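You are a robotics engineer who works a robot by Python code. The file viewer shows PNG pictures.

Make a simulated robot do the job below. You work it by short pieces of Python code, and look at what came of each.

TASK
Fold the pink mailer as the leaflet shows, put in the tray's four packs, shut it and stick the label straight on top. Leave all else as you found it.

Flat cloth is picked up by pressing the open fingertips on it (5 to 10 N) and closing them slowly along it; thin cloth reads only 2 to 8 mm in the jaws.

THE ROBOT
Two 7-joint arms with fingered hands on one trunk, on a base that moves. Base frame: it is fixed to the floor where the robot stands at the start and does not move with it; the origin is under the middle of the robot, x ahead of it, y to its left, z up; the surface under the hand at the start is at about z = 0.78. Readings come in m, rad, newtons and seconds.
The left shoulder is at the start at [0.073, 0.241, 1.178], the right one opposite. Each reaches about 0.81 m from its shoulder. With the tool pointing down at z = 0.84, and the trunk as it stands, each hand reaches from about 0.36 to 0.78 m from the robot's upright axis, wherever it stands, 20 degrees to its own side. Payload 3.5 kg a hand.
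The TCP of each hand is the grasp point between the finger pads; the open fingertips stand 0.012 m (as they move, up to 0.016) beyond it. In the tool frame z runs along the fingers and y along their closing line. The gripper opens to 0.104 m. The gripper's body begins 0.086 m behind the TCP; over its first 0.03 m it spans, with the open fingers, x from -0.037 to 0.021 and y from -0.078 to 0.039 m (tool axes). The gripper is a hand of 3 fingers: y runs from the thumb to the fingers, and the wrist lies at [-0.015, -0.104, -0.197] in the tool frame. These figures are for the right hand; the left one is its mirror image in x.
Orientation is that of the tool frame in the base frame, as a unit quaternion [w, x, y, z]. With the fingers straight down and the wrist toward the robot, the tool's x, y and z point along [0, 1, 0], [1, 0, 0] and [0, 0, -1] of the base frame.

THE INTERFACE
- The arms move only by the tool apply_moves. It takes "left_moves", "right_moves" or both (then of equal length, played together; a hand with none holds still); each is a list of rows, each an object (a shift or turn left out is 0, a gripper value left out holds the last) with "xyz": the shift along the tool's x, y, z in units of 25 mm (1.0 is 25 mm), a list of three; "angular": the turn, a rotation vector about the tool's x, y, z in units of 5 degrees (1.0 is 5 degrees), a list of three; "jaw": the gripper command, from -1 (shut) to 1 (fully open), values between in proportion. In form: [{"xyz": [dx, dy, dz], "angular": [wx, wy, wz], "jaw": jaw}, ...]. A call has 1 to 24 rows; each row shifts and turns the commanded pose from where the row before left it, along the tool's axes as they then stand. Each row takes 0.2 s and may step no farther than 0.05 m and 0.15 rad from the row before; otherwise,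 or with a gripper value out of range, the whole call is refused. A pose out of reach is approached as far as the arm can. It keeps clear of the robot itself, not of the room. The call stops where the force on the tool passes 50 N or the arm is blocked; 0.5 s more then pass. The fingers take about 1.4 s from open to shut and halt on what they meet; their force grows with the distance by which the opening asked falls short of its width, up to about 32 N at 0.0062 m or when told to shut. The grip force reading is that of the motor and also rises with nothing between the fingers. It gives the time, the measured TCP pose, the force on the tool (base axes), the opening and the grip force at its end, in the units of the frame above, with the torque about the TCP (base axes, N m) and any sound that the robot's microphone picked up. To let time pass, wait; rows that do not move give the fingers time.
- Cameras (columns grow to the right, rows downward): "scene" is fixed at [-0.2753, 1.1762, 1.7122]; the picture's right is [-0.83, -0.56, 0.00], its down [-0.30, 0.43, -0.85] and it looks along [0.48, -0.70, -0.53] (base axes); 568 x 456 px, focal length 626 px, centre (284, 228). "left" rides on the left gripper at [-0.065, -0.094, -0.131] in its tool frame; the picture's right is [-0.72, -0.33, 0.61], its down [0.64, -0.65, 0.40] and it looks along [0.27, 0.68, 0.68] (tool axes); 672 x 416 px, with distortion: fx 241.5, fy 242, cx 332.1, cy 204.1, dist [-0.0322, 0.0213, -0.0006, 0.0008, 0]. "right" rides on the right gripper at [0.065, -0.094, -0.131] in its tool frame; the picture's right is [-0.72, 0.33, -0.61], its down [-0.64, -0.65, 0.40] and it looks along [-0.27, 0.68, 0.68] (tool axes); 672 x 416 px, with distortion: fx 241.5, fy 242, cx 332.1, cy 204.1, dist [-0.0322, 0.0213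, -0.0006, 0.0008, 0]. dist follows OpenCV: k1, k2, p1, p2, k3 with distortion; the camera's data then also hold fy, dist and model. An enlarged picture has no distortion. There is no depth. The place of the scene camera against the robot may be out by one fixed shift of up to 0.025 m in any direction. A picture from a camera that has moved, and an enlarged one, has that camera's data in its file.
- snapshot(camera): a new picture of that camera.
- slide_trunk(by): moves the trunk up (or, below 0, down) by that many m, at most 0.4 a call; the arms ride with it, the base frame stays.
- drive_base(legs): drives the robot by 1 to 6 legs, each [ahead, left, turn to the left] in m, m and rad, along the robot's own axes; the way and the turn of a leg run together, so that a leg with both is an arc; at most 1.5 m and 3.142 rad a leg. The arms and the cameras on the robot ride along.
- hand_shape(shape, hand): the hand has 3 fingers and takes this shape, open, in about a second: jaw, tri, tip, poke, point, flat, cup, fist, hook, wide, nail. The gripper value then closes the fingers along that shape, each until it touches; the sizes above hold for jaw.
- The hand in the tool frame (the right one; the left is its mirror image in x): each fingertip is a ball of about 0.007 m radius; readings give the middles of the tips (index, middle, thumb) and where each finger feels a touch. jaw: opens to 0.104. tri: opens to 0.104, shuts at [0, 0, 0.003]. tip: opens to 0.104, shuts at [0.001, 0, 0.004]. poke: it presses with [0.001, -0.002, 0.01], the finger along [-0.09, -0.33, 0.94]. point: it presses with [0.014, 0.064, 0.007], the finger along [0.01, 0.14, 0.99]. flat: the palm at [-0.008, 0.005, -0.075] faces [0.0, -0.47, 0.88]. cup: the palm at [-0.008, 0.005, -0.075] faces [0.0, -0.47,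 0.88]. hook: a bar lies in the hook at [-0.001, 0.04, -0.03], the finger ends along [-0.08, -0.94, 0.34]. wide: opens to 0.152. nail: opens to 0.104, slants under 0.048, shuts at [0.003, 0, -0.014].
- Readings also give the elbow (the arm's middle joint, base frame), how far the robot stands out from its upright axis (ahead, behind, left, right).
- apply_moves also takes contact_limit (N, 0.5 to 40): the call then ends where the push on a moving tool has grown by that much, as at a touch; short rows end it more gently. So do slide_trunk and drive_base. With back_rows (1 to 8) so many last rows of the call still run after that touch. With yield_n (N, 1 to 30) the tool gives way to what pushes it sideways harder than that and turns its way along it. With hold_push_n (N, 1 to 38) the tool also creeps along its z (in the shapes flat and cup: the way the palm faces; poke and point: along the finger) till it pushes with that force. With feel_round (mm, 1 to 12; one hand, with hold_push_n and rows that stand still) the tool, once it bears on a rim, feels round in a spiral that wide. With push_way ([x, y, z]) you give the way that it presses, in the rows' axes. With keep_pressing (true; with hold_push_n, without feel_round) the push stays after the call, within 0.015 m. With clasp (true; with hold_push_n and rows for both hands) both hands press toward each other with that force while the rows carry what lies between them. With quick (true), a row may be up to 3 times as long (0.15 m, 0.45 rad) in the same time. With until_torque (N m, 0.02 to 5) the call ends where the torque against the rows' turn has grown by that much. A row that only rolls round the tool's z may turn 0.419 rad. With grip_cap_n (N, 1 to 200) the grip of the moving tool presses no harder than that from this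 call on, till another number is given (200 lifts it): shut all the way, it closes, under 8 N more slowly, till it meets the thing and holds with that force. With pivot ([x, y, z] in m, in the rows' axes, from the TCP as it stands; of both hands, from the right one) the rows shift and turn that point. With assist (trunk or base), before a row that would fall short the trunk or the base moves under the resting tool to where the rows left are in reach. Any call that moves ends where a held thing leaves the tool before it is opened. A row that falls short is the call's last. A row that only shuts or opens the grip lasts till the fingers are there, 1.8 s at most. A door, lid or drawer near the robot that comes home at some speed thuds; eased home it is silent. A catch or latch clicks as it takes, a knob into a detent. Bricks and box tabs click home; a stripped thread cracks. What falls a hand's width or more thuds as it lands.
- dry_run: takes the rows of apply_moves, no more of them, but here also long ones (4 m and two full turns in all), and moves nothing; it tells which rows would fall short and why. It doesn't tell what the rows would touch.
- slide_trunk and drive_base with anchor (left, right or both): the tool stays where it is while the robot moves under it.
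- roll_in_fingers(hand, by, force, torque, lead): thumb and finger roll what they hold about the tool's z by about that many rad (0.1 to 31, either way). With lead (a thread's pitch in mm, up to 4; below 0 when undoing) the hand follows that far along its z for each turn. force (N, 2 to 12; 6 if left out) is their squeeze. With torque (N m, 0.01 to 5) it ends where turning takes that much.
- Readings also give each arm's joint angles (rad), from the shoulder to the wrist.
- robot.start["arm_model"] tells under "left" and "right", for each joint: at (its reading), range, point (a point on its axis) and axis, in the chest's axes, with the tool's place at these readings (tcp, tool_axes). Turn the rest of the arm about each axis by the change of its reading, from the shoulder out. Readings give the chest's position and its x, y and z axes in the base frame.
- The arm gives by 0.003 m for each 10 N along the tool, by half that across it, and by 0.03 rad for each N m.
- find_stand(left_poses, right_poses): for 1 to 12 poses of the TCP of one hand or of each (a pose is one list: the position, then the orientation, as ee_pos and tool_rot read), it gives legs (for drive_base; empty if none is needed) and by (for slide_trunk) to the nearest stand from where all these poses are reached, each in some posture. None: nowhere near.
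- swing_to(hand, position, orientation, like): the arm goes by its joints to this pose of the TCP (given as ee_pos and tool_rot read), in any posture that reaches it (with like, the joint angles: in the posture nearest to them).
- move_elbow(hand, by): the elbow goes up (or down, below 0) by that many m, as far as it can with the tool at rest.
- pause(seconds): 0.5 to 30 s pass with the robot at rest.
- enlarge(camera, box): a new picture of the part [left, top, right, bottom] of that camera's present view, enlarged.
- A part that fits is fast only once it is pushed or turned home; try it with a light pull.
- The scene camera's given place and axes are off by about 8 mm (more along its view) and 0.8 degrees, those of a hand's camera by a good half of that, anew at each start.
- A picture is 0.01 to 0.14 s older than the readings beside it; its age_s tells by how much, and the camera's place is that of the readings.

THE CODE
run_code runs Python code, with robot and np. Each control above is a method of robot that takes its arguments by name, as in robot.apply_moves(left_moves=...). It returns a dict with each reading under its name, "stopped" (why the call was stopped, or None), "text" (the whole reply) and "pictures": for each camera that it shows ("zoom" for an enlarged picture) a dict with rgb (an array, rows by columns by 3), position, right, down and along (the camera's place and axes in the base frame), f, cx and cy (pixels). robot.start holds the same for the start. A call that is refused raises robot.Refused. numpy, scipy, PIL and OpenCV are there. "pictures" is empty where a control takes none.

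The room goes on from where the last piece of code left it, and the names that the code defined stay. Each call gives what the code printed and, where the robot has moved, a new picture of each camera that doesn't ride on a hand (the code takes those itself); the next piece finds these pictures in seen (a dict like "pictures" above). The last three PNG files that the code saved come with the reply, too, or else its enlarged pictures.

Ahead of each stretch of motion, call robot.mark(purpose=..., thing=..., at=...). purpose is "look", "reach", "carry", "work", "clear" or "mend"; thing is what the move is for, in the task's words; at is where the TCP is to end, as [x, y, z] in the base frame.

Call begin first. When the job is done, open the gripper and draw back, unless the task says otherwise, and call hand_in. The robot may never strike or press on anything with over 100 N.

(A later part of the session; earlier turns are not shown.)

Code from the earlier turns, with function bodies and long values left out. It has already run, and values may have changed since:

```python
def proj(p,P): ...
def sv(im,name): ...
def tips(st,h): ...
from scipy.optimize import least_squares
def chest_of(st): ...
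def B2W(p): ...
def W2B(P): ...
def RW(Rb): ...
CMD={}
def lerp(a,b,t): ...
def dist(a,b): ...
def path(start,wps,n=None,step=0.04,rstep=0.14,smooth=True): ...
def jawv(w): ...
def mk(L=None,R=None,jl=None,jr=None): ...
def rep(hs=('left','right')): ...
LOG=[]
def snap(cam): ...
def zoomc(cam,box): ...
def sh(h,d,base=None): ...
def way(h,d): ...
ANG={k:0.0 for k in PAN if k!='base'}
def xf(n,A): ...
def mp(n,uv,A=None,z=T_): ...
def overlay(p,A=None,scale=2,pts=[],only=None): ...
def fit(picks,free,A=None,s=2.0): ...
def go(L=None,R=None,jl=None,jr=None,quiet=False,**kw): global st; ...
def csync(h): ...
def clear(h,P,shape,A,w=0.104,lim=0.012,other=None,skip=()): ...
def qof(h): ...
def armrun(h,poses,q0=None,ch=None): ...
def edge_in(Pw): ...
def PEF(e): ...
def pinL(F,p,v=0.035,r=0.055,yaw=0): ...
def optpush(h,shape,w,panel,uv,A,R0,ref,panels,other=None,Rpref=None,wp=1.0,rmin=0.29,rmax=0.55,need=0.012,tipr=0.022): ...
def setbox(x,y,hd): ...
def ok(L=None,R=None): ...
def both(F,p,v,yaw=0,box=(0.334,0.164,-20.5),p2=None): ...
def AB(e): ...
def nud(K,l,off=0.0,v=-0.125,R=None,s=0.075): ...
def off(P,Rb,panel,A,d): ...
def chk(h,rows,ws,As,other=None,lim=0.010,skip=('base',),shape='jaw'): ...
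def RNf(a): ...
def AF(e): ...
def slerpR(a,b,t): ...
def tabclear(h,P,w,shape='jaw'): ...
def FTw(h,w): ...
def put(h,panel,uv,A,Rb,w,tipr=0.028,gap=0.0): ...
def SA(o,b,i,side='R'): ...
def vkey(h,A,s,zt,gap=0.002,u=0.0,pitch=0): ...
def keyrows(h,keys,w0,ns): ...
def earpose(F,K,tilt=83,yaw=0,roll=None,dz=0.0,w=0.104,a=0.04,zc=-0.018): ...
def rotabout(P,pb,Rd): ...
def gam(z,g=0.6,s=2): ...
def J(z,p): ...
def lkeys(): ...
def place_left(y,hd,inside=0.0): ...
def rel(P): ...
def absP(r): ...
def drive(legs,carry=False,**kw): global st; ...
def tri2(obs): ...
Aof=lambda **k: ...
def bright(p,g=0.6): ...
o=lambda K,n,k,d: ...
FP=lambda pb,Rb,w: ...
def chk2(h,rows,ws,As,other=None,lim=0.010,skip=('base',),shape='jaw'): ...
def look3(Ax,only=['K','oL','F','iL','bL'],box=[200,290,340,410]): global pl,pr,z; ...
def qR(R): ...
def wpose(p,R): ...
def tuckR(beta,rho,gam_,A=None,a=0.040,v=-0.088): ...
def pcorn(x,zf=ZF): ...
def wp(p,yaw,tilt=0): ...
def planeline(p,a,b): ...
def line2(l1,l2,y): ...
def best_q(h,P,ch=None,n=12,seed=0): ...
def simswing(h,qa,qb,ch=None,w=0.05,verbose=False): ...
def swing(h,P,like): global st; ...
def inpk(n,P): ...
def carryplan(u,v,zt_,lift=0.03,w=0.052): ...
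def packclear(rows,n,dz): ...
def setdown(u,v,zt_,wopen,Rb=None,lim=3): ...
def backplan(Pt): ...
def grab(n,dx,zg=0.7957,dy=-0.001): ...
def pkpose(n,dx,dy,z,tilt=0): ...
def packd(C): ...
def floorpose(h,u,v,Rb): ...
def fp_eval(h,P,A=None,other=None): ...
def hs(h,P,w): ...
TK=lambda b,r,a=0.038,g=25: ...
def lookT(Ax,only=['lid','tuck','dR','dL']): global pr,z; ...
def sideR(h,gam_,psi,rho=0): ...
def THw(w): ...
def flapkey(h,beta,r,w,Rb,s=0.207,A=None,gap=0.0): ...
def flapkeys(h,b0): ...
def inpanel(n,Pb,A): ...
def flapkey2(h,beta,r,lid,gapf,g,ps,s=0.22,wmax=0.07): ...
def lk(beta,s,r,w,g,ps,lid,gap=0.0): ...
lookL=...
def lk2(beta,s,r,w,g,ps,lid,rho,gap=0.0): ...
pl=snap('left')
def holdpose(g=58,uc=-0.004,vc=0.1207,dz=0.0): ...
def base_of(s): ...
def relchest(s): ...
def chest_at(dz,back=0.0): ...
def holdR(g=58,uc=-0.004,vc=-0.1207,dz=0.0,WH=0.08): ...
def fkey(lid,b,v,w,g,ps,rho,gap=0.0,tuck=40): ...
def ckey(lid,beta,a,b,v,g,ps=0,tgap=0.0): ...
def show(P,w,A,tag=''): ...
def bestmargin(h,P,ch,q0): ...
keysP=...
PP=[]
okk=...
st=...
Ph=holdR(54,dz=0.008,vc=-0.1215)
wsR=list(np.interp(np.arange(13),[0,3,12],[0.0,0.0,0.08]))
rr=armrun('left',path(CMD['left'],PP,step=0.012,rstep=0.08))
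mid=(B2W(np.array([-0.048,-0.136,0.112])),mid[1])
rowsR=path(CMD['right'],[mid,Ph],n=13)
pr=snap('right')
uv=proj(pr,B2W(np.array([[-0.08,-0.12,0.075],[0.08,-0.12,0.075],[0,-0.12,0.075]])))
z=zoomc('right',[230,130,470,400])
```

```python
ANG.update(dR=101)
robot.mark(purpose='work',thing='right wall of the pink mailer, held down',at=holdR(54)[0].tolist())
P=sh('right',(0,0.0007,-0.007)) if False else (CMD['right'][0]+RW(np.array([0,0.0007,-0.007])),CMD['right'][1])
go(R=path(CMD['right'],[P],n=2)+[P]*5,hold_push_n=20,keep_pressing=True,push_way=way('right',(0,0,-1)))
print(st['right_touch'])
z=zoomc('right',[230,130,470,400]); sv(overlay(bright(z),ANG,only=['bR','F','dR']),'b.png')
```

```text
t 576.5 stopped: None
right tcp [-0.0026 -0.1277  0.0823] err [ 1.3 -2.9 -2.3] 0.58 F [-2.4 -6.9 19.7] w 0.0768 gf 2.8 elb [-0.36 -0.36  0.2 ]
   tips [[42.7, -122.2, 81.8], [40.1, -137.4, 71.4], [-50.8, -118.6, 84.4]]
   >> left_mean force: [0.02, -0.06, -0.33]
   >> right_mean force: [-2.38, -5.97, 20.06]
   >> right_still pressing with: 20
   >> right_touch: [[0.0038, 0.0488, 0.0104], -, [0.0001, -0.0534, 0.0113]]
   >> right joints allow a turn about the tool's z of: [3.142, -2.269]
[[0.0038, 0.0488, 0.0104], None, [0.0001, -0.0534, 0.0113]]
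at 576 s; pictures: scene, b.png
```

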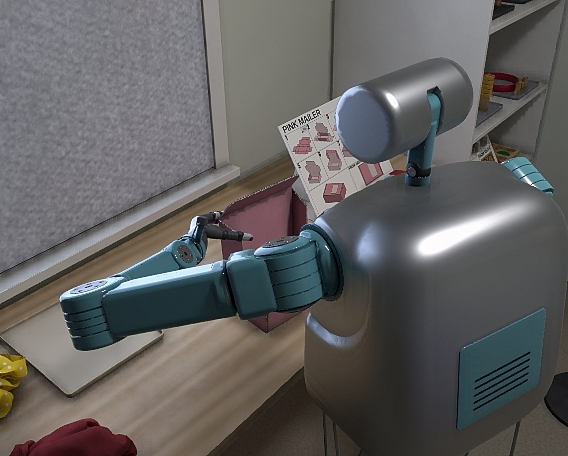

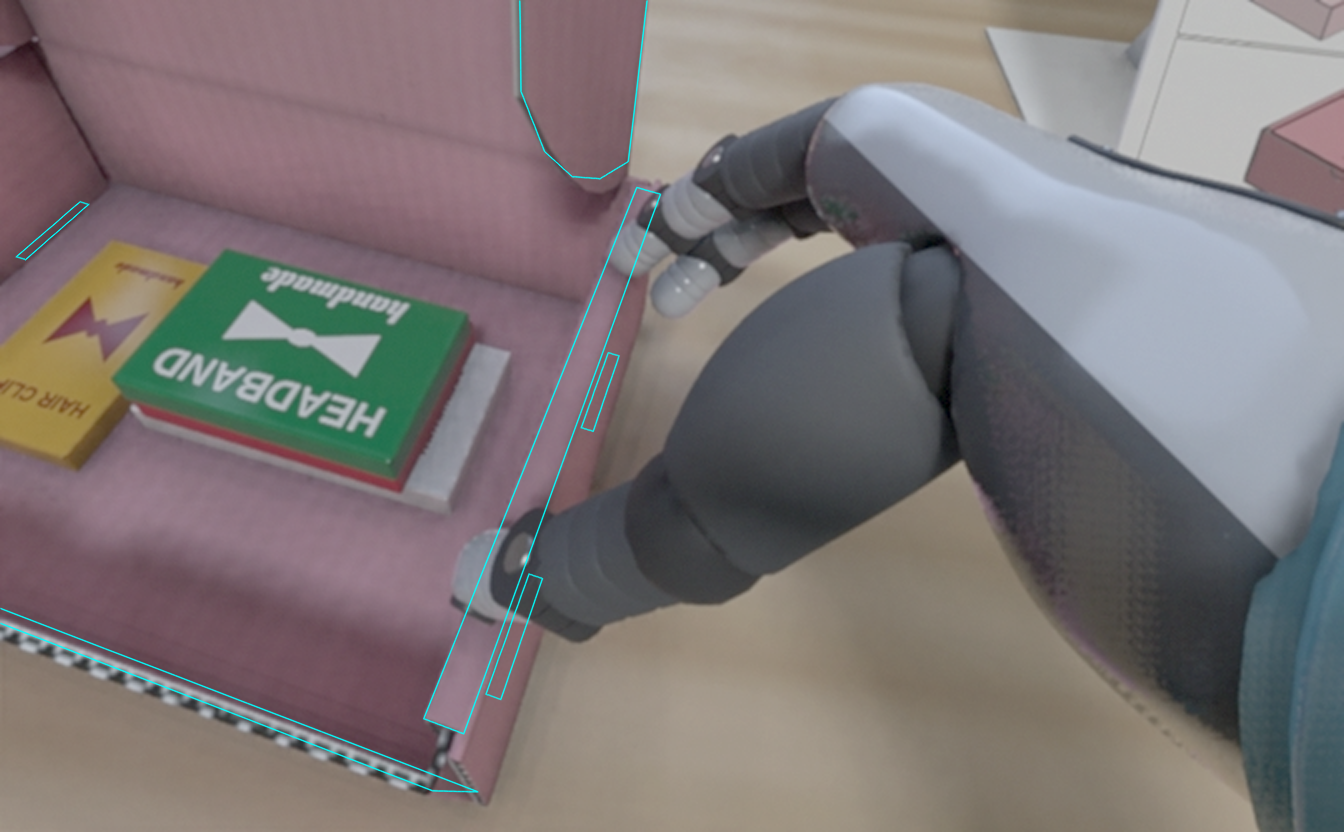

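```python
KP=np.array(keysP)
lids=[0,3,7,11,16,21,26,31,36,41,45,49,53,56,59,61.5,63,64]
rowsL=[];wsL=[]
for lid in lids:
    v,w,g,ps,rho=[np.interp(lid,KP[:,0],KP[:,i]) for i in range(1,6)]
    P,w,A=fkey(lid,0.025,v,w,g,ps,rho,tuck=43); rowsL.append(P); wsL.append(w)
    c=[x for x in clear('left',P,'jaw',A,w=w,lim=0.005) if x[1]=='thumb']
    if c: print(lid,c)
print(np.round([dist(a,b)[0] for a,b in zip([CMD['left']]+rowsL,rowsL)],3),np.round(wsL,3))
d=robot.dry_run(**mk(rowsL,None,[jawv(w) for w in wsL])[0]); print(d['text'][:300])
robot.mark(purpose='work',thing='lid of the pink mailer',at=rowsL[-1][0].tolist())
go(L=rowsL,jl=[jawv(w) for w in wsL],grip_cap_n=16); rep(('right',))
print(qof('left'))
ANG.update(lid=64)
lookL(ANG,only=['lid','tuck','dR','dL','F','bR','bL'])
```

```text
[0.01  0.007 0.009 0.009 0.011 0.011 0.011 0.011 0.011 0.011 0.009 0.009 0.008 0.006 0.006 0.006 0.004 0.002] [0.104 0.104 0.104 0.104 0.104 0.104 0.104 0.104 0.104 0.104 0.104 0.103 0.1   0.095 0.085 0.074 0.067 0.062]
every row is in reach
left fingertips at the last pose, as now bent (base frame): [[0.422, 0.225, 0.94], [0.424, 0.229, 0.924], [0.315, 0.275, 0.939]]
t 580.6 stopped: None
left tcp [-0.0577  0.0631  0.1576] err [ 1.5 -0.3  0. ] 0.21 F [ 2.2 -0.4  1.6] w 0.0416 gf 0.1 elb [-0.15  0.51  0.34]
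   tips [[-34.6, 53.4, 160.3], [-22.8, 56.7, 145.8], [-76.9, 64.4, 157.9]]
   >> left_touch: [-, [0.0155, 0.035, 0.0107], -]
   >> right_still pressing with: 20
   >> right_touch: [[0.0041, 0.0491, 0.0116], -, [-0.0017, -0.0531, 0.0115]]
   >> left joints allow a turn about the tool's z of: [5.76, -0.524]
t 580.6 stopped: None
right tcp [-0.0022 -0.1273  0.0824] err [ 2.7 -2.4  9.6] 0.7 F [-0.4 -6.4 20.7] w 0.0794 gf 0.1 elb [-0.36 -0.36  0.2 ]
   tips [[43.4, -123.0, 81.0], [42.1, -135.5, 72.0], [-50.4, -118.1, 84.5]]
   >> left_touch: [-, [0.0155, 0.035, 0.0107], -]
   >> right_still pressing with: 20
   >> right_touch: [[0.0041, 0.0491, 0.0116], -, [-0.0017, -0.0531, 0.0115]]
   >> left joints allow a turn about the tool's z of: [5.76, -0.524]
[ 1.421  0.998 -2.046  2.203  2.276  0.508  0.281]
at 581 s; pictures: scene, a.png, b.png, c.png
```

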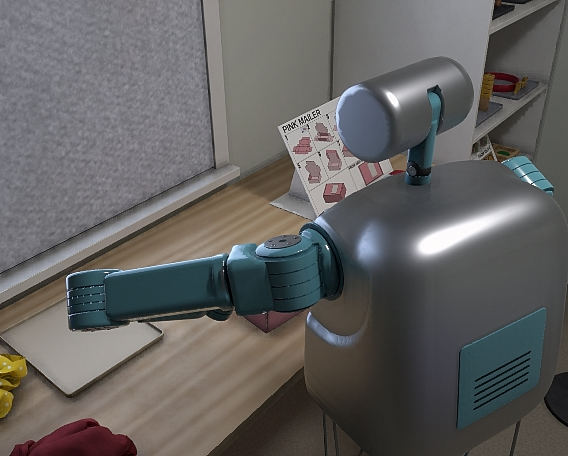

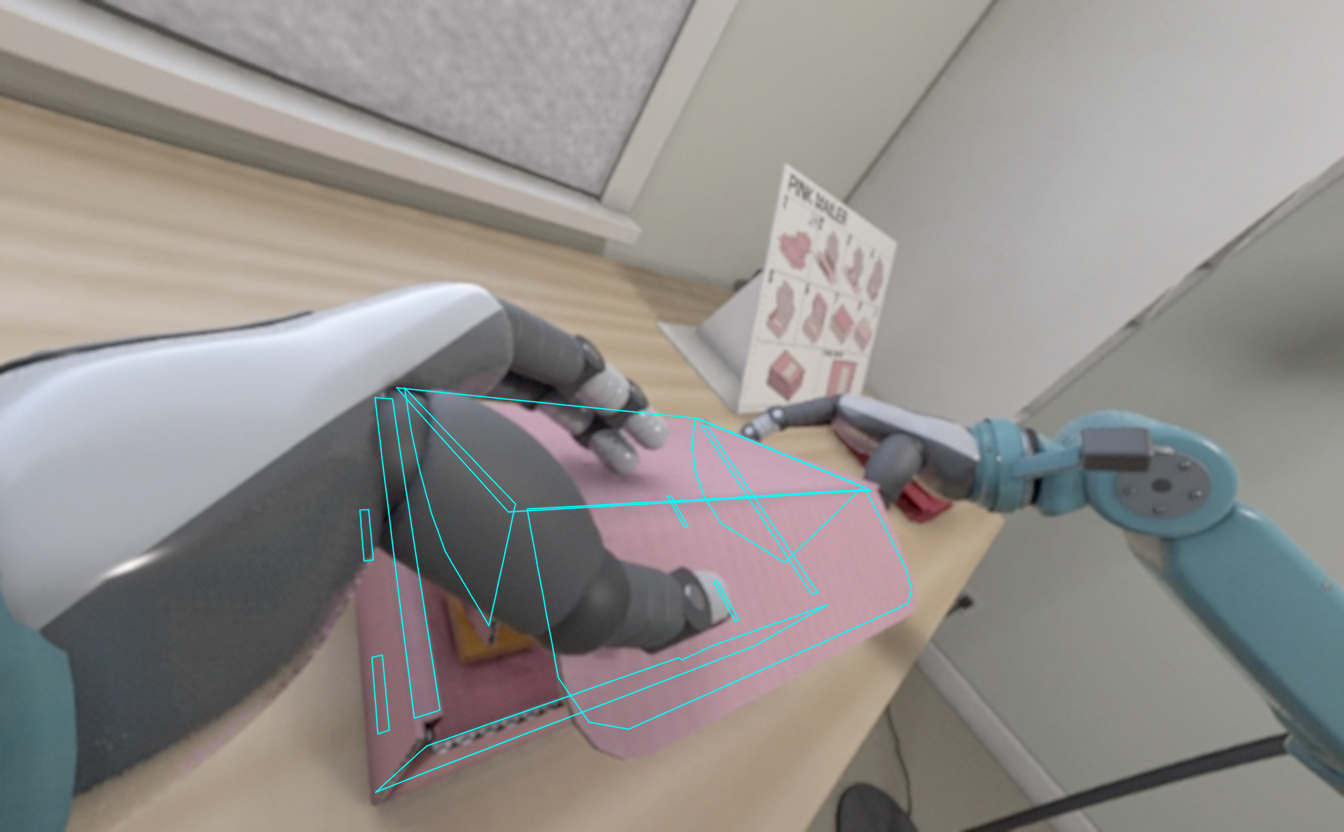

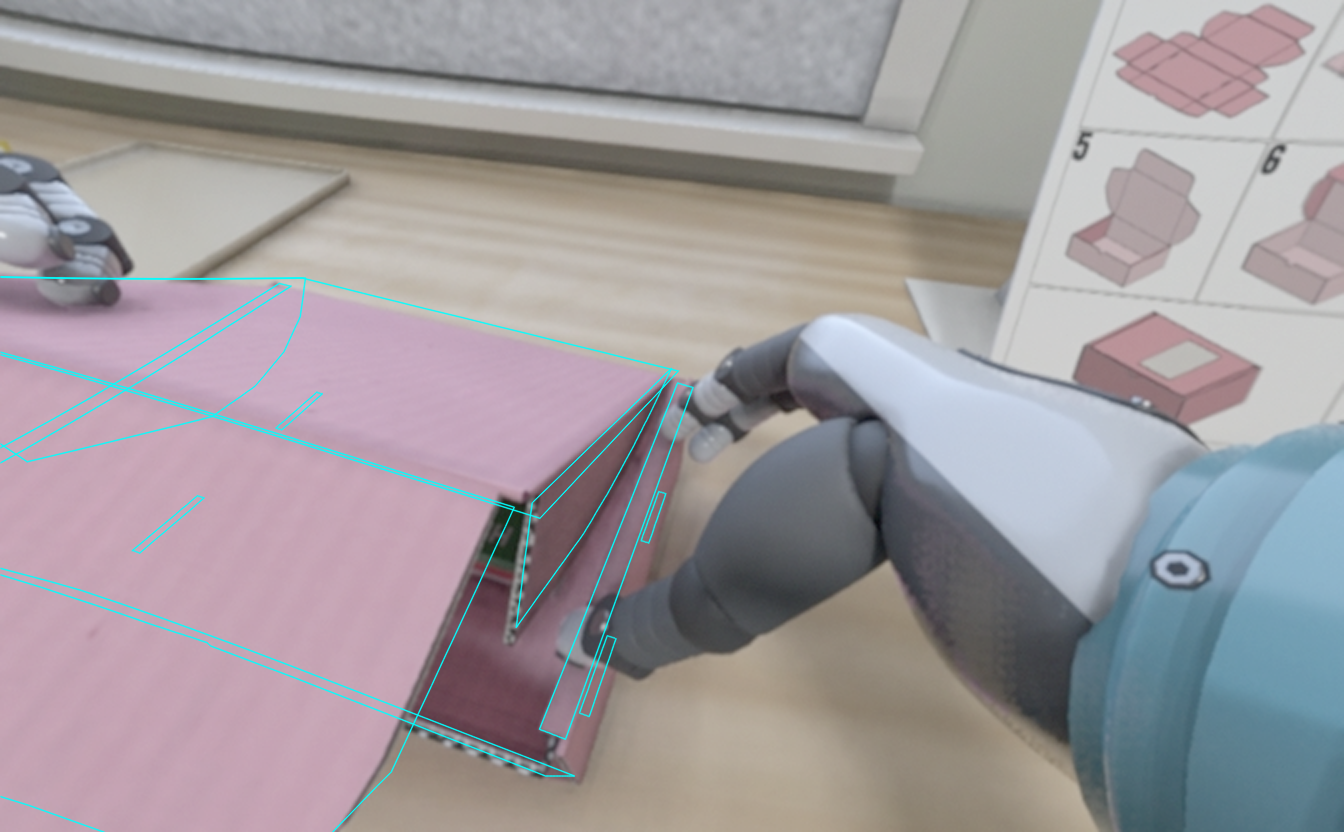

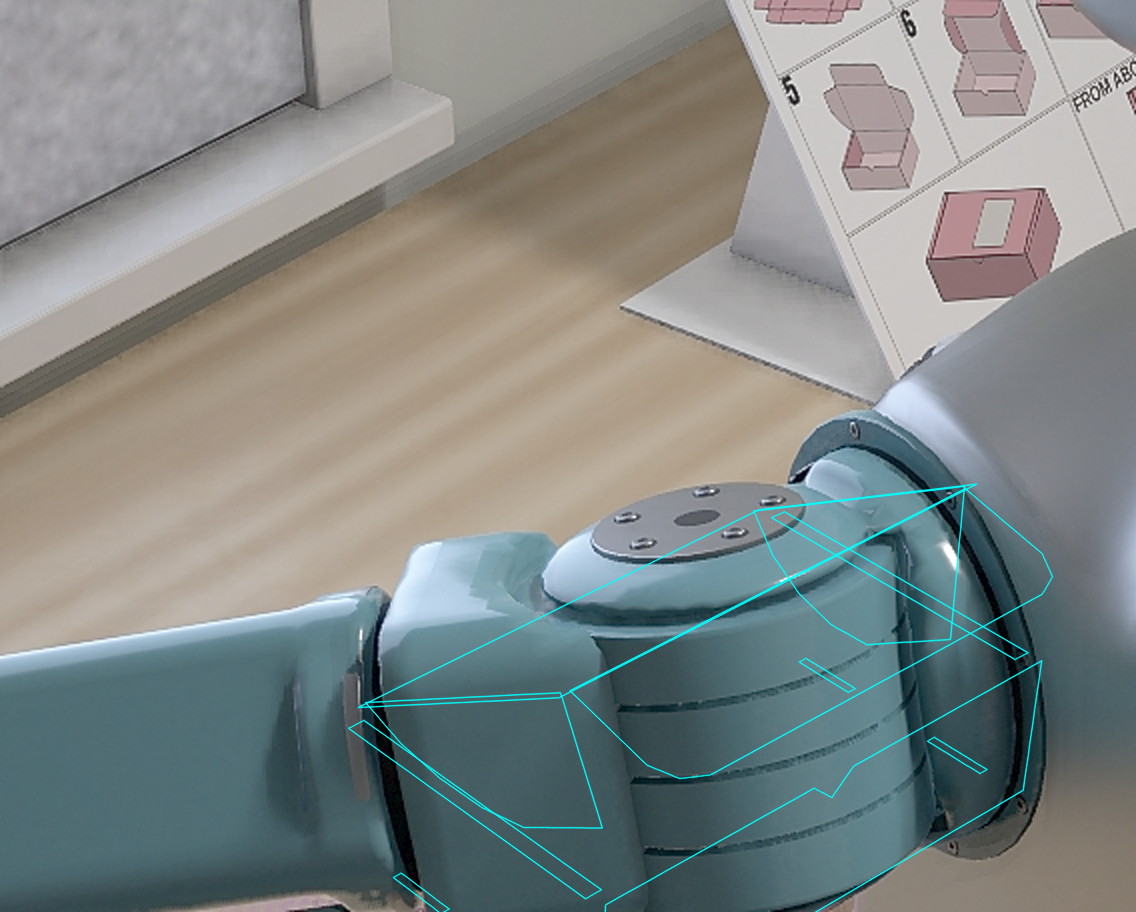

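```python
print(st['left_fingertips'], st['left_gripper_width'])
print(2*proj(pl,tips(st,'left')))
print(st['text'])
z1=zoomc('left',[170,180,480,400]); sv(overlay(bright(z1),ANG,only=['tuck','lid','F']),'a.png')
```

```text
[[-0.0052, 0.0243, 0.0047], [0.0099, 0.0359, 0.0042], [-0.0002, -0.0191, 0.0017]] 0.0416
[[657.2604 448.9468]
 [620.5239 451.0787]
 [683.1354 552.8542]]
time: 580.6
left_ee_pos: [0.3723, 0.2516, 0.9376]
left_tool_rot: [0.313, 0.67, 0.453, -0.498]
left_ft_force: [2.0, -0.9, 1.6]
left_moment: [-0.03, -0.05, 0.01]
left_gripper_width: 0.0416
left_finger_force: 0.1
left_shape: jaw
left_fingertips: [[-0.0052, 0.0243, 0.0047], [0.0099, 0.0359, 0.0042], [-0.0002, -0.0191, 0.0017]]
left_touch: [-, [0.0155, 0.035, 0.0107], -]
left_joint angles: [1.421, 0.998, -2.046, 2.203, 2.276, 0.508, 0.281]
left_elbow: [0.392, 0.7107, 1.1221]
right_ee_pos: [0.3791, 0.0534, 0.8624]
right_tool_rot: [-0.198, 0.769, 0.557, 0.244]
right_ft_force: [-2.0, -6.1, 20.7]
right_still pressing with: 20
right_moment: [0.23, 0.34, 0.12]
right_gripper_width: 0.0794
right_finger_force: 0.1
right_shape: jaw
right_fingertips: [[0.0055, 0.0453, 0.004], [-0.0099, 0.045, 0.0038], [0.0054, -0.0487, 0.0034]]
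right_touch: [[0.0041, 0.0491, 0.0116], -, [-0.0017, -0.0531, 0.0115]]
right_joint angles: [0.585, 0.674, -0.616, 1.836, 0.956, -0.944, 0.728]
right_elbow: [-0.0271, -0.0841, 0.9768]
left joints allow a turn about the tool's z of: [5.76, -0.524]
trunk travel left (down, up): [-0.283, 0.471]
robot x, y, heading: [-0.0331, 0.3789, -0.438]
stands out: [0.587, 0.24, 0.549, 0.493]
chest position: [0.0115, 0.3568, 1.1906]
chest axes: [[0.8976, -0.4183, -0.1388], [0.4225, 0.9064, 0.0003], [0.1257, -0.0589, 0.9903]]
at 581 s; pictures: a.png
```

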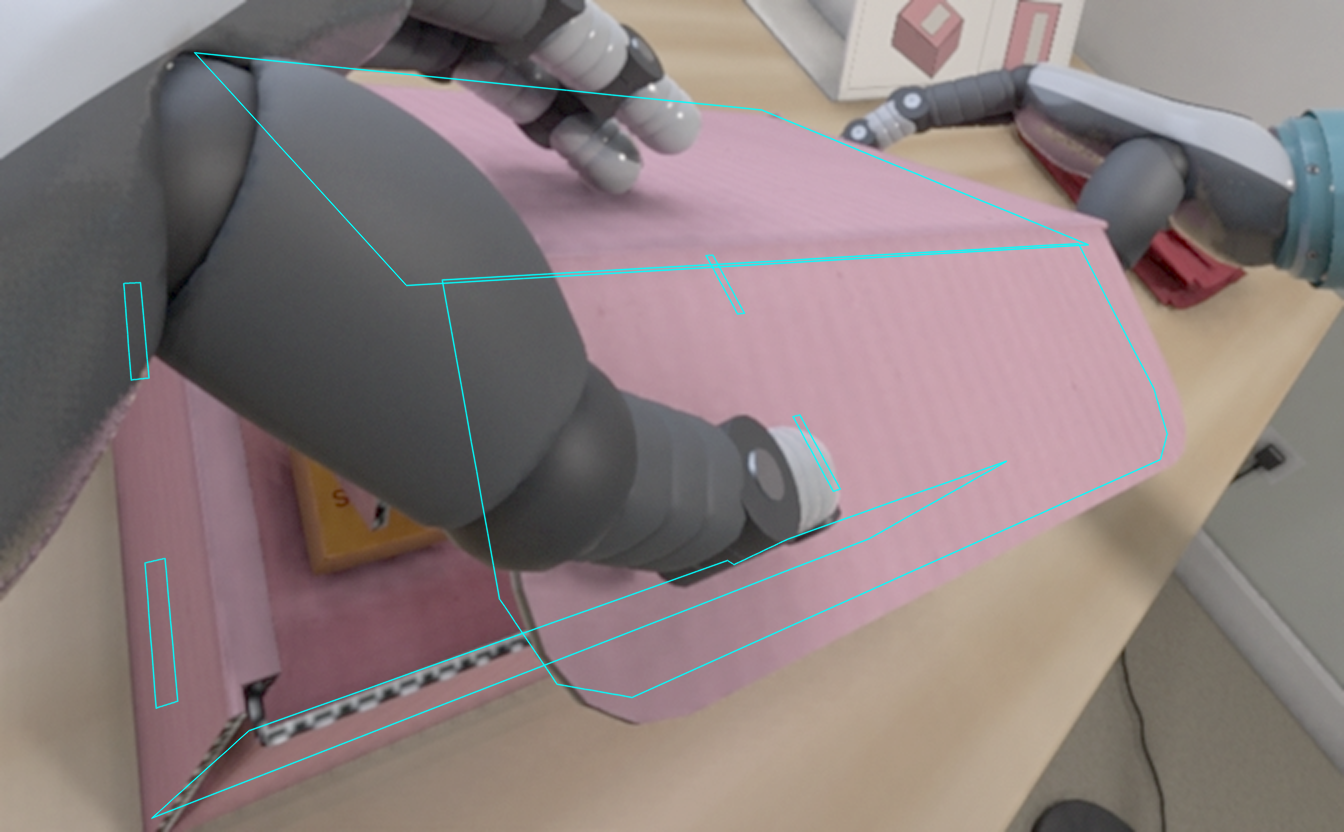

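```python
d=robot.dry_run(left_moves=[{'xyz':[0,0,0]}]); print(np.round(W2B(np.array(d['left fingertips at the last pose, as now bent (base frame)']))*1000))
z2=zoomc('right',[150,160,390,410]); 
sv(overlay(bright(z2),ANG,only=['tuck','lid','F','K']),'b.png')
print(z1['rgb'].shape,z2['rgb'].shape)
```

```text
[[-23.  52. 161.]
 [-19.  57. 144.]
 [-98.  67. 158.]]
(416, 672, 3) (416, 672, 3)
at 581 s; pictures: scene, b.png
```

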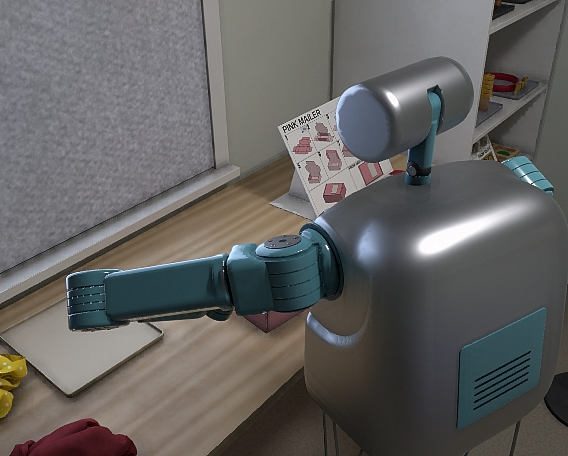

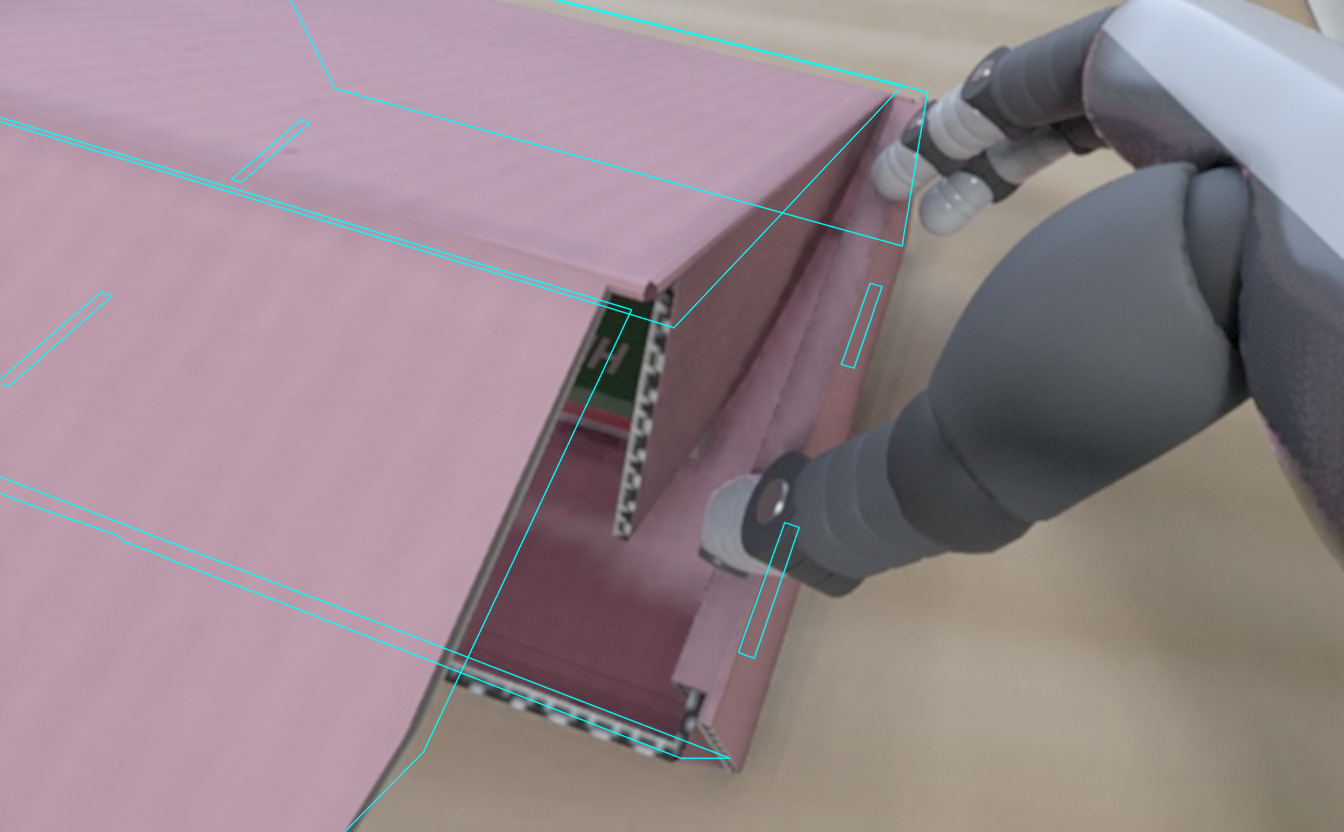

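```python
picks=[(z2,'lid',(0.154,-0.113,0.0005),(888,97)),(z2,'lid',(0.3085,-0.113,0.0014),(652,292)),(z2,'tuck',(0.3095,-0.107,0.0),(607,290)),(z2,'tuck',(0.355,-0.107,0.0014),(412,738)),
       (z1,'tuck',(0.3095,-0.107,0.0),(1102,228)),(z1,'tuck',(0.372,0.09,0.0),(640,722)),(z1,'tuck',(0.367,0.101,0.0),(585,700))]
A1=fit(picks,['K','lid','tuck'],Aof(K=90,lid=60))
A2=fit(picks,['K','lid','tuck','du','dv'],Aof(K=90,lid=60))
sv(overlay(bright(z2),A1,only=['tuck','lid','F']),'b.png'); sv(overlay(bright(z1),A1,only=['tuck','lid','F']),'a.png')
T=np.array(d['left fingertips at the last pose, as now bent (base frame)'])
for A_ in (A1,A2): print([inpanel(n,W2B(T[i]),A_) for i,n in ((0,'lid'),(1,'lid'),(2,'tuck'))], np.round(mp('lid',(0.309,0),A_),4))
```

```text
{'K': np.float64(92.1), 'lid': np.float64(55.3), 'tuck': np.float64(54.4)} res mm [ 3.1 -1.4  0.7  0.8 -0.7 -0.3 -0.6  2.3  2.8  1.3  0.1 -4.5 -2.7 -3. ]
{'K': np.float64(74.2), 'lid': np.float64(72.7), 'tuck': np.float64(52.3), 'du': np.float64(-22.7), 'dv': np.float64(0.9)} res mm [ 2.1  0.2  0.6  0.6 -0.7 -0.6 -1.6  1.4  0.2  1.5 -0.2 -4.6 -3.3 -3.1]
[array([ 0.284 ,  0.0517, -0.0167]), array([ 0.2716,  0.0568, -0.0044]), array([ 0.3505,  0.0667, -0.0139])] [-0.0547  0.      0.158 ]
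[array([ 0.2859,  0.0508, -0.0177]), array([ 0.2734,  0.0559, -0.0056]), array([ 0.3515,  0.0658, -0.0139])] [-0.0537  0.0009  0.1564]
at 581 s; pictures: b.png, a.png
```

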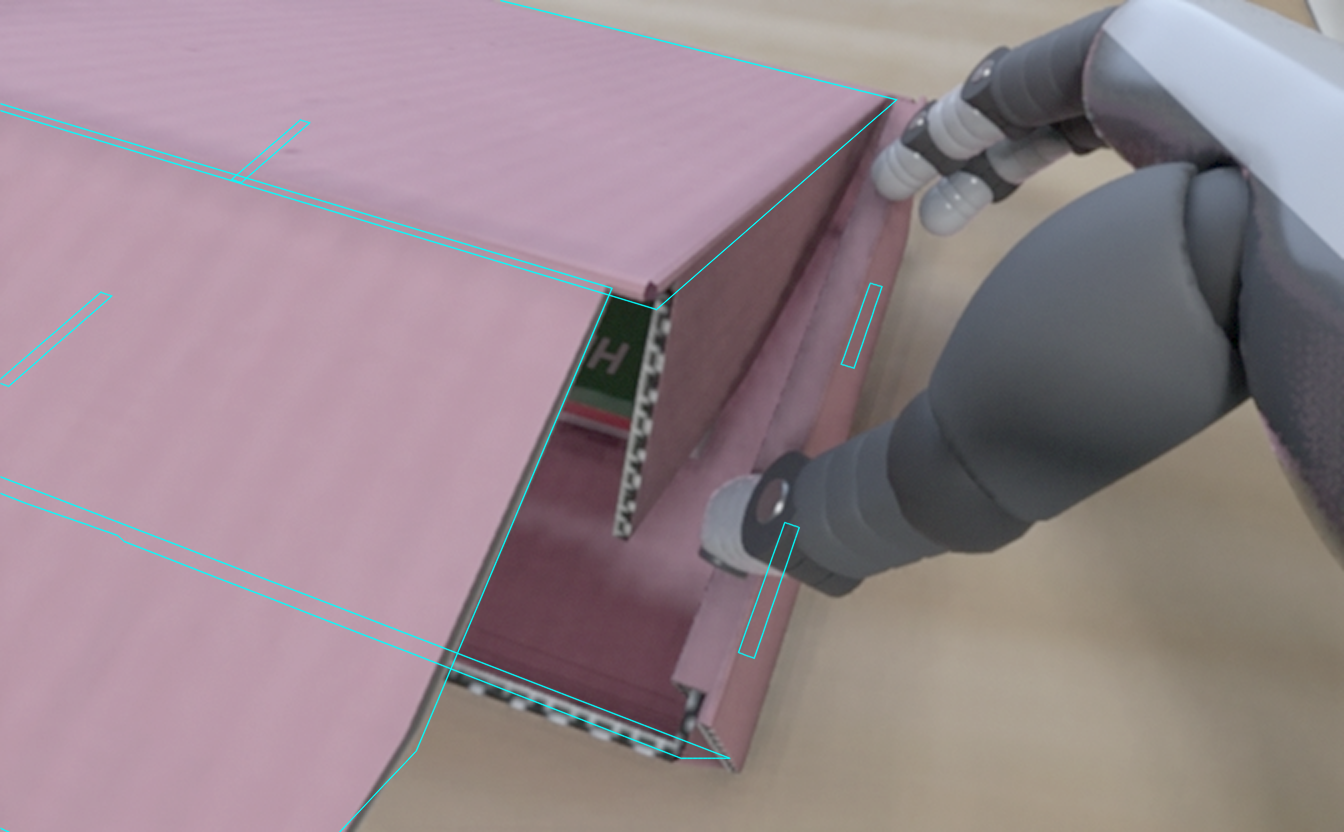

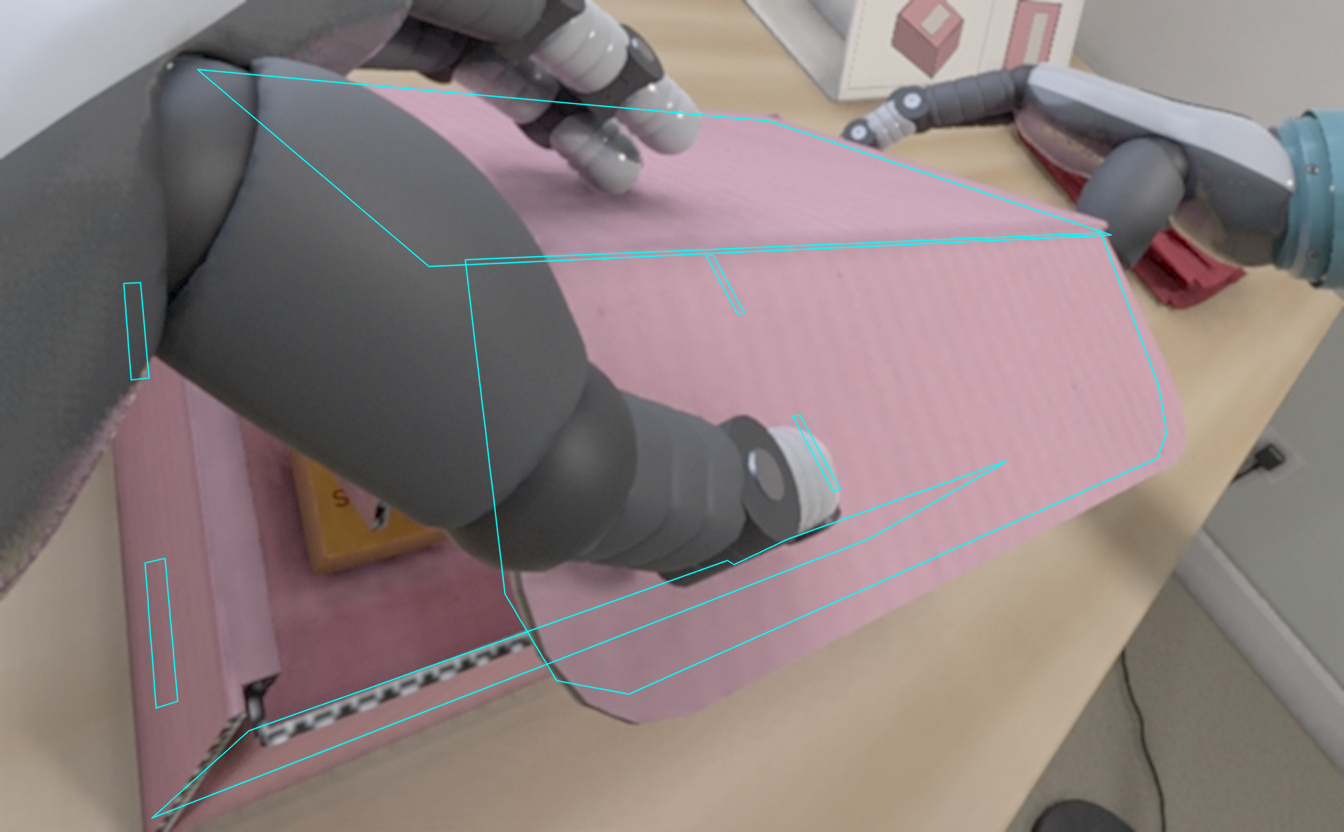

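```python
def ckw(phi,beta,w,b,v,g,ps,K):
    ANG['K']=K; lid=phi+90-K; A=Aof(lid=lid,tuck=beta); Rt,tt=xf('tuck',A)
    def f(x):
        P,_,_=fkey(lid,b,v,w,g,ps,x[0],tuck=beta); T=W2B(P[0]+P[1]@THw(w)); q=Rt.T@(T-tt); return [(q[2]+0.0078)*1000]
    x=least_squares(f,[phi+beta*0.6-85]).x; P,_,_=fkey(lid,b,v,w,g,ps,x[0],tuck=beta)
    return P,w,A,x[0]
HR=hs('right',CMD['right'],0.08)
plan=[(59.3,46,0.058,0.030,-8,18,91),(60,52,0.058,0.030,-8,18,90.5),(60.5,58,0.058,0.0295,-7,18.5,90),(61,64,0.054,0.029,-6,19,89.5),(61.5,70,0.054,0.0285,-5.5,19,89),(62,76,0.054,0.028,-5,19.5,88.7),
      (62.3,82,0.050,0.0275,-4.5,20,88.4),(62.6,87,0.050,0.027,-4,20,88.2),(63,92,0.046,0.0268,-3.5,20.5,88),(63.3,96,0.046,0.0265,-3,21,88),(63.6,100,0.046,0.0263,-3,21,88),(64,104,0.042,0.026,-3,21,88)]
rowsL=[];wsL=[]
for phi,beta,w,b,ps,g,K in plan:
    P,w,A,rho=ckw(phi,beta,w,b,0.055,g,ps,K); show(P,w,A,tag=f'{phi} {beta} rho{rho:.0f}'); rowsL.append(P); wsL.append(w)
print(np.round([dist(a,b) for a,b in zip([CMD['left']]+rowsL,rowsL)],3).tolist())
rr=armrun('left',rowsL); print([round(r['m'],2) for r in rr])
```

```text
59.3 46 rho1 [-0.057  0.063  0.156] 0.058 reach 0.313 [[284.0, 53.0, -20.0], [274.0, 57.0, -7.0], [346.0, 65.0, -8.0]] [(0, 'middle', 'lid'), (0, 'thumb', 'tuck')]
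60 52 rho5 [-0.057  0.063  0.152] 0.058 reach 0.318 [[284.0, 53.0, -20.0], [274.0, 57.0, -7.0], [346.0, 65.0, -8.0]] [(0, 'middle', 'lid'), (0, 'thumb', 'tuck')]
60.5 58 rho9 [-0.058  0.062  0.148] 0.058 reach 0.32 [[285.0, 53.0, -19.0], [274.0, 57.0, -7.0], [348.0, 64.0, -8.0]] [(0, 'middle', 'lid'), (0, 'thumb', 'tuck')]
61 64 rho12 [-0.057  0.061  0.146] 0.054 reach 0.323 [[286.0, 53.0, -18.0], [275.0, 57.0, -7.0], [345.0, 62.0, -8.0]] [(0, 'middle', 'lid'), (0, 'thumb', 'tuck')]
61.5 70 rho17 [-0.057  0.061  0.142] 0.054 reach 0.33 [[287.0, 53.0, -18.0], [275.0, 57.0, -7.0], [347.0, 62.0, -8.0]] [(0, 'middle', 'lid'), (0, 'thumb', 'tuck')]
62 76 rho21 [-0.057  0.06   0.139] 0.054 reach 0.336 [[288.0, 53.0, -17.0], [275.0, 57.0, -7.0], [349.0, 61.0, -8.0]] [(0, 'middle', 'lid'), (0, 'thumb', 'tuck')]
62.3 82 rho24 [-0.056  0.06   0.137] 0.05 reach 0.34 [[288.0, 52.0, -16.0], [275.0, 57.0, -7.0], [346.0, 60.0, -8.0]] [(0, 'middle', 'lid'), (0, 'thumb', 'tuck')]
62.6 87 rho29 [-0.056  0.06   0.134] 0.05 reach 0.349 [[289.0, 52.0, -15.0], [275.0, 57.0, -7.0], [349.0, 59.0, -8.0]] [(0, 'middle', 'lid'), (0, 'thumb', 'tuck')]
63 92 rho31 [-0.054  0.059  0.133] 0.046 reach 0.351 [[290.0, 52.0, -15.0], [276.0, 57.0, -7.0], [346.0, 58.0, -8.0]] [(0, 'middle', 'lid'), (0, 'thumb', 'tuck'), (8, 'index', 'lid')]
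63.3 96 rho35 [-0.054  0.059  0.131] 0.046 reach 0.358 [[290.0, 52.0, -14.0], [276.0, 57.0, -7.0], [348.0, 58.0, -8.0]] [(0, 'middle', 'lid'), (0, 'thumb', 'tuck'), (7, 'index', 'lid')]
63.6 100 rho39 [-0.054  0.059  0.128] 0.046 reach 0.367 [[290.0, 52.0, -13.0], [276.0, 57.0, -7.0], [350.0, 58.0, -8.0]] [(0, 'middle', 'lid'), (0, 'thumb', 'tuck'), (6, 'index', 'lid')]
64 104 rho40 [-0.053  0.059  0.128] 0.042 reach 0.371 [[291.0, 52.0, -13.0], [276.0, 57.0, -7.0], [347.0, 57.0, -8.0]] [(0, 'middle', 'lid'), (0, 'thumb', 'tuck'), (6, 'index', 'lid')]
[[0.003, 0.057], [0.004, 0.067], [0.004, 0.075], [0.003, 0.058], [0.004, 0.078], [0.004, 0.084], [0.002, 0.054], [0.003, 0.077], [0.002, 0.039], [0.003, 0.069], [0.003, 0.069], [0.001, 0.023]]
[np.float64(0.32), np.float64(0.34), np.float64(0.35), np.float64(0.36), np.float64(0.39), np.float64(0.41), np.float64(0.43), np.float64(0.47), np.float64(0.48), np.float64(0.51), np.float64(0.53), np.float64(0.53)]
at 581 s; pictures: none, as the robot has not moved
```

```python
robot.mark(purpose='work',thing='tuck flap of the pink mailer',at=rowsL[-1][0].tolist())
go(L=rowsL+[rowsL[-1]],jl=[jawv(w) for w in wsL],grip_cap_n=11); rep(('right',))
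def nowtips(h):
    d=robot.dry_run(**{h+'_moves':[{'xyz':[0,0,0]}]}); return W2B(np.array(d[h+' fingertips at the last pose, as now bent (base frame)']))
ANG.update(K=88,lid=66,tuck=104)
z1=zoomc('left',[150,170,480,410]); sv(overlay(bright(z1),ANG,only=['tuck','lid','F']),'a.png')
z2=zoomc('right',[110,160,390,410]); sv(overlay(bright(z2),ANG,only=['tuck','lid','F']),'b.png')
print(np.round(nowtips('left')*1000))
```

```text
t 584.5 stopped: None
left tcp [-0.0542  0.0585  0.1269] err [-1.5 -0.2 -0.9] 0.11 F [-3.1  1.3  1.8] w 0.0425 gf 0.1 elb [-0.15  0.48  0.27]
   tips [[-34.9, 50.9, 148.5], [-25.0, 57.1, 136.9], [-78.3, 55.8, 107.8]]
   >> left_touch: [-, -, [0.0029, -0.027, 0.0049]]
   >> right_still pressing with: 20
   >> right_touch: [[0.0037, 0.0502, 0.011], -, [0.0003, -0.0532, 0.0114]]
   >> left joints allow a turn about the tool's z of: [3.491, -1.222]
t 584.5 stopped: None
right tcp [-0.0024 -0.1272  0.0823] err [ 2.5 -2.3  9.5] 0.7 F [ 0.  -6.9 20.1] w 0.0793 gf 0.3 elb [-0.36 -0.36  0.2 ]
   tips [[43.2, -123.0, 80.9], [41.9, -135.4, 71.9], [-50.6, -118.1, 84.4]]
   >> left_touch: [-, -, [0.0029, -0.027, 0.0049]]
   >> right_still pressing with: 20
   >> right_touch: [[0.0037, 0.0502, 0.011], -, [0.0003, -0.0532, 0.0114]]
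   >> left joints allow a turn about the tool's z of: [3.491, -1.222]
[[-34.  51. 149.]
 [-23.  57. 137.]
 [-78.  56. 106.]]
at 585 s; pictures: scene, a.png, b.png
```

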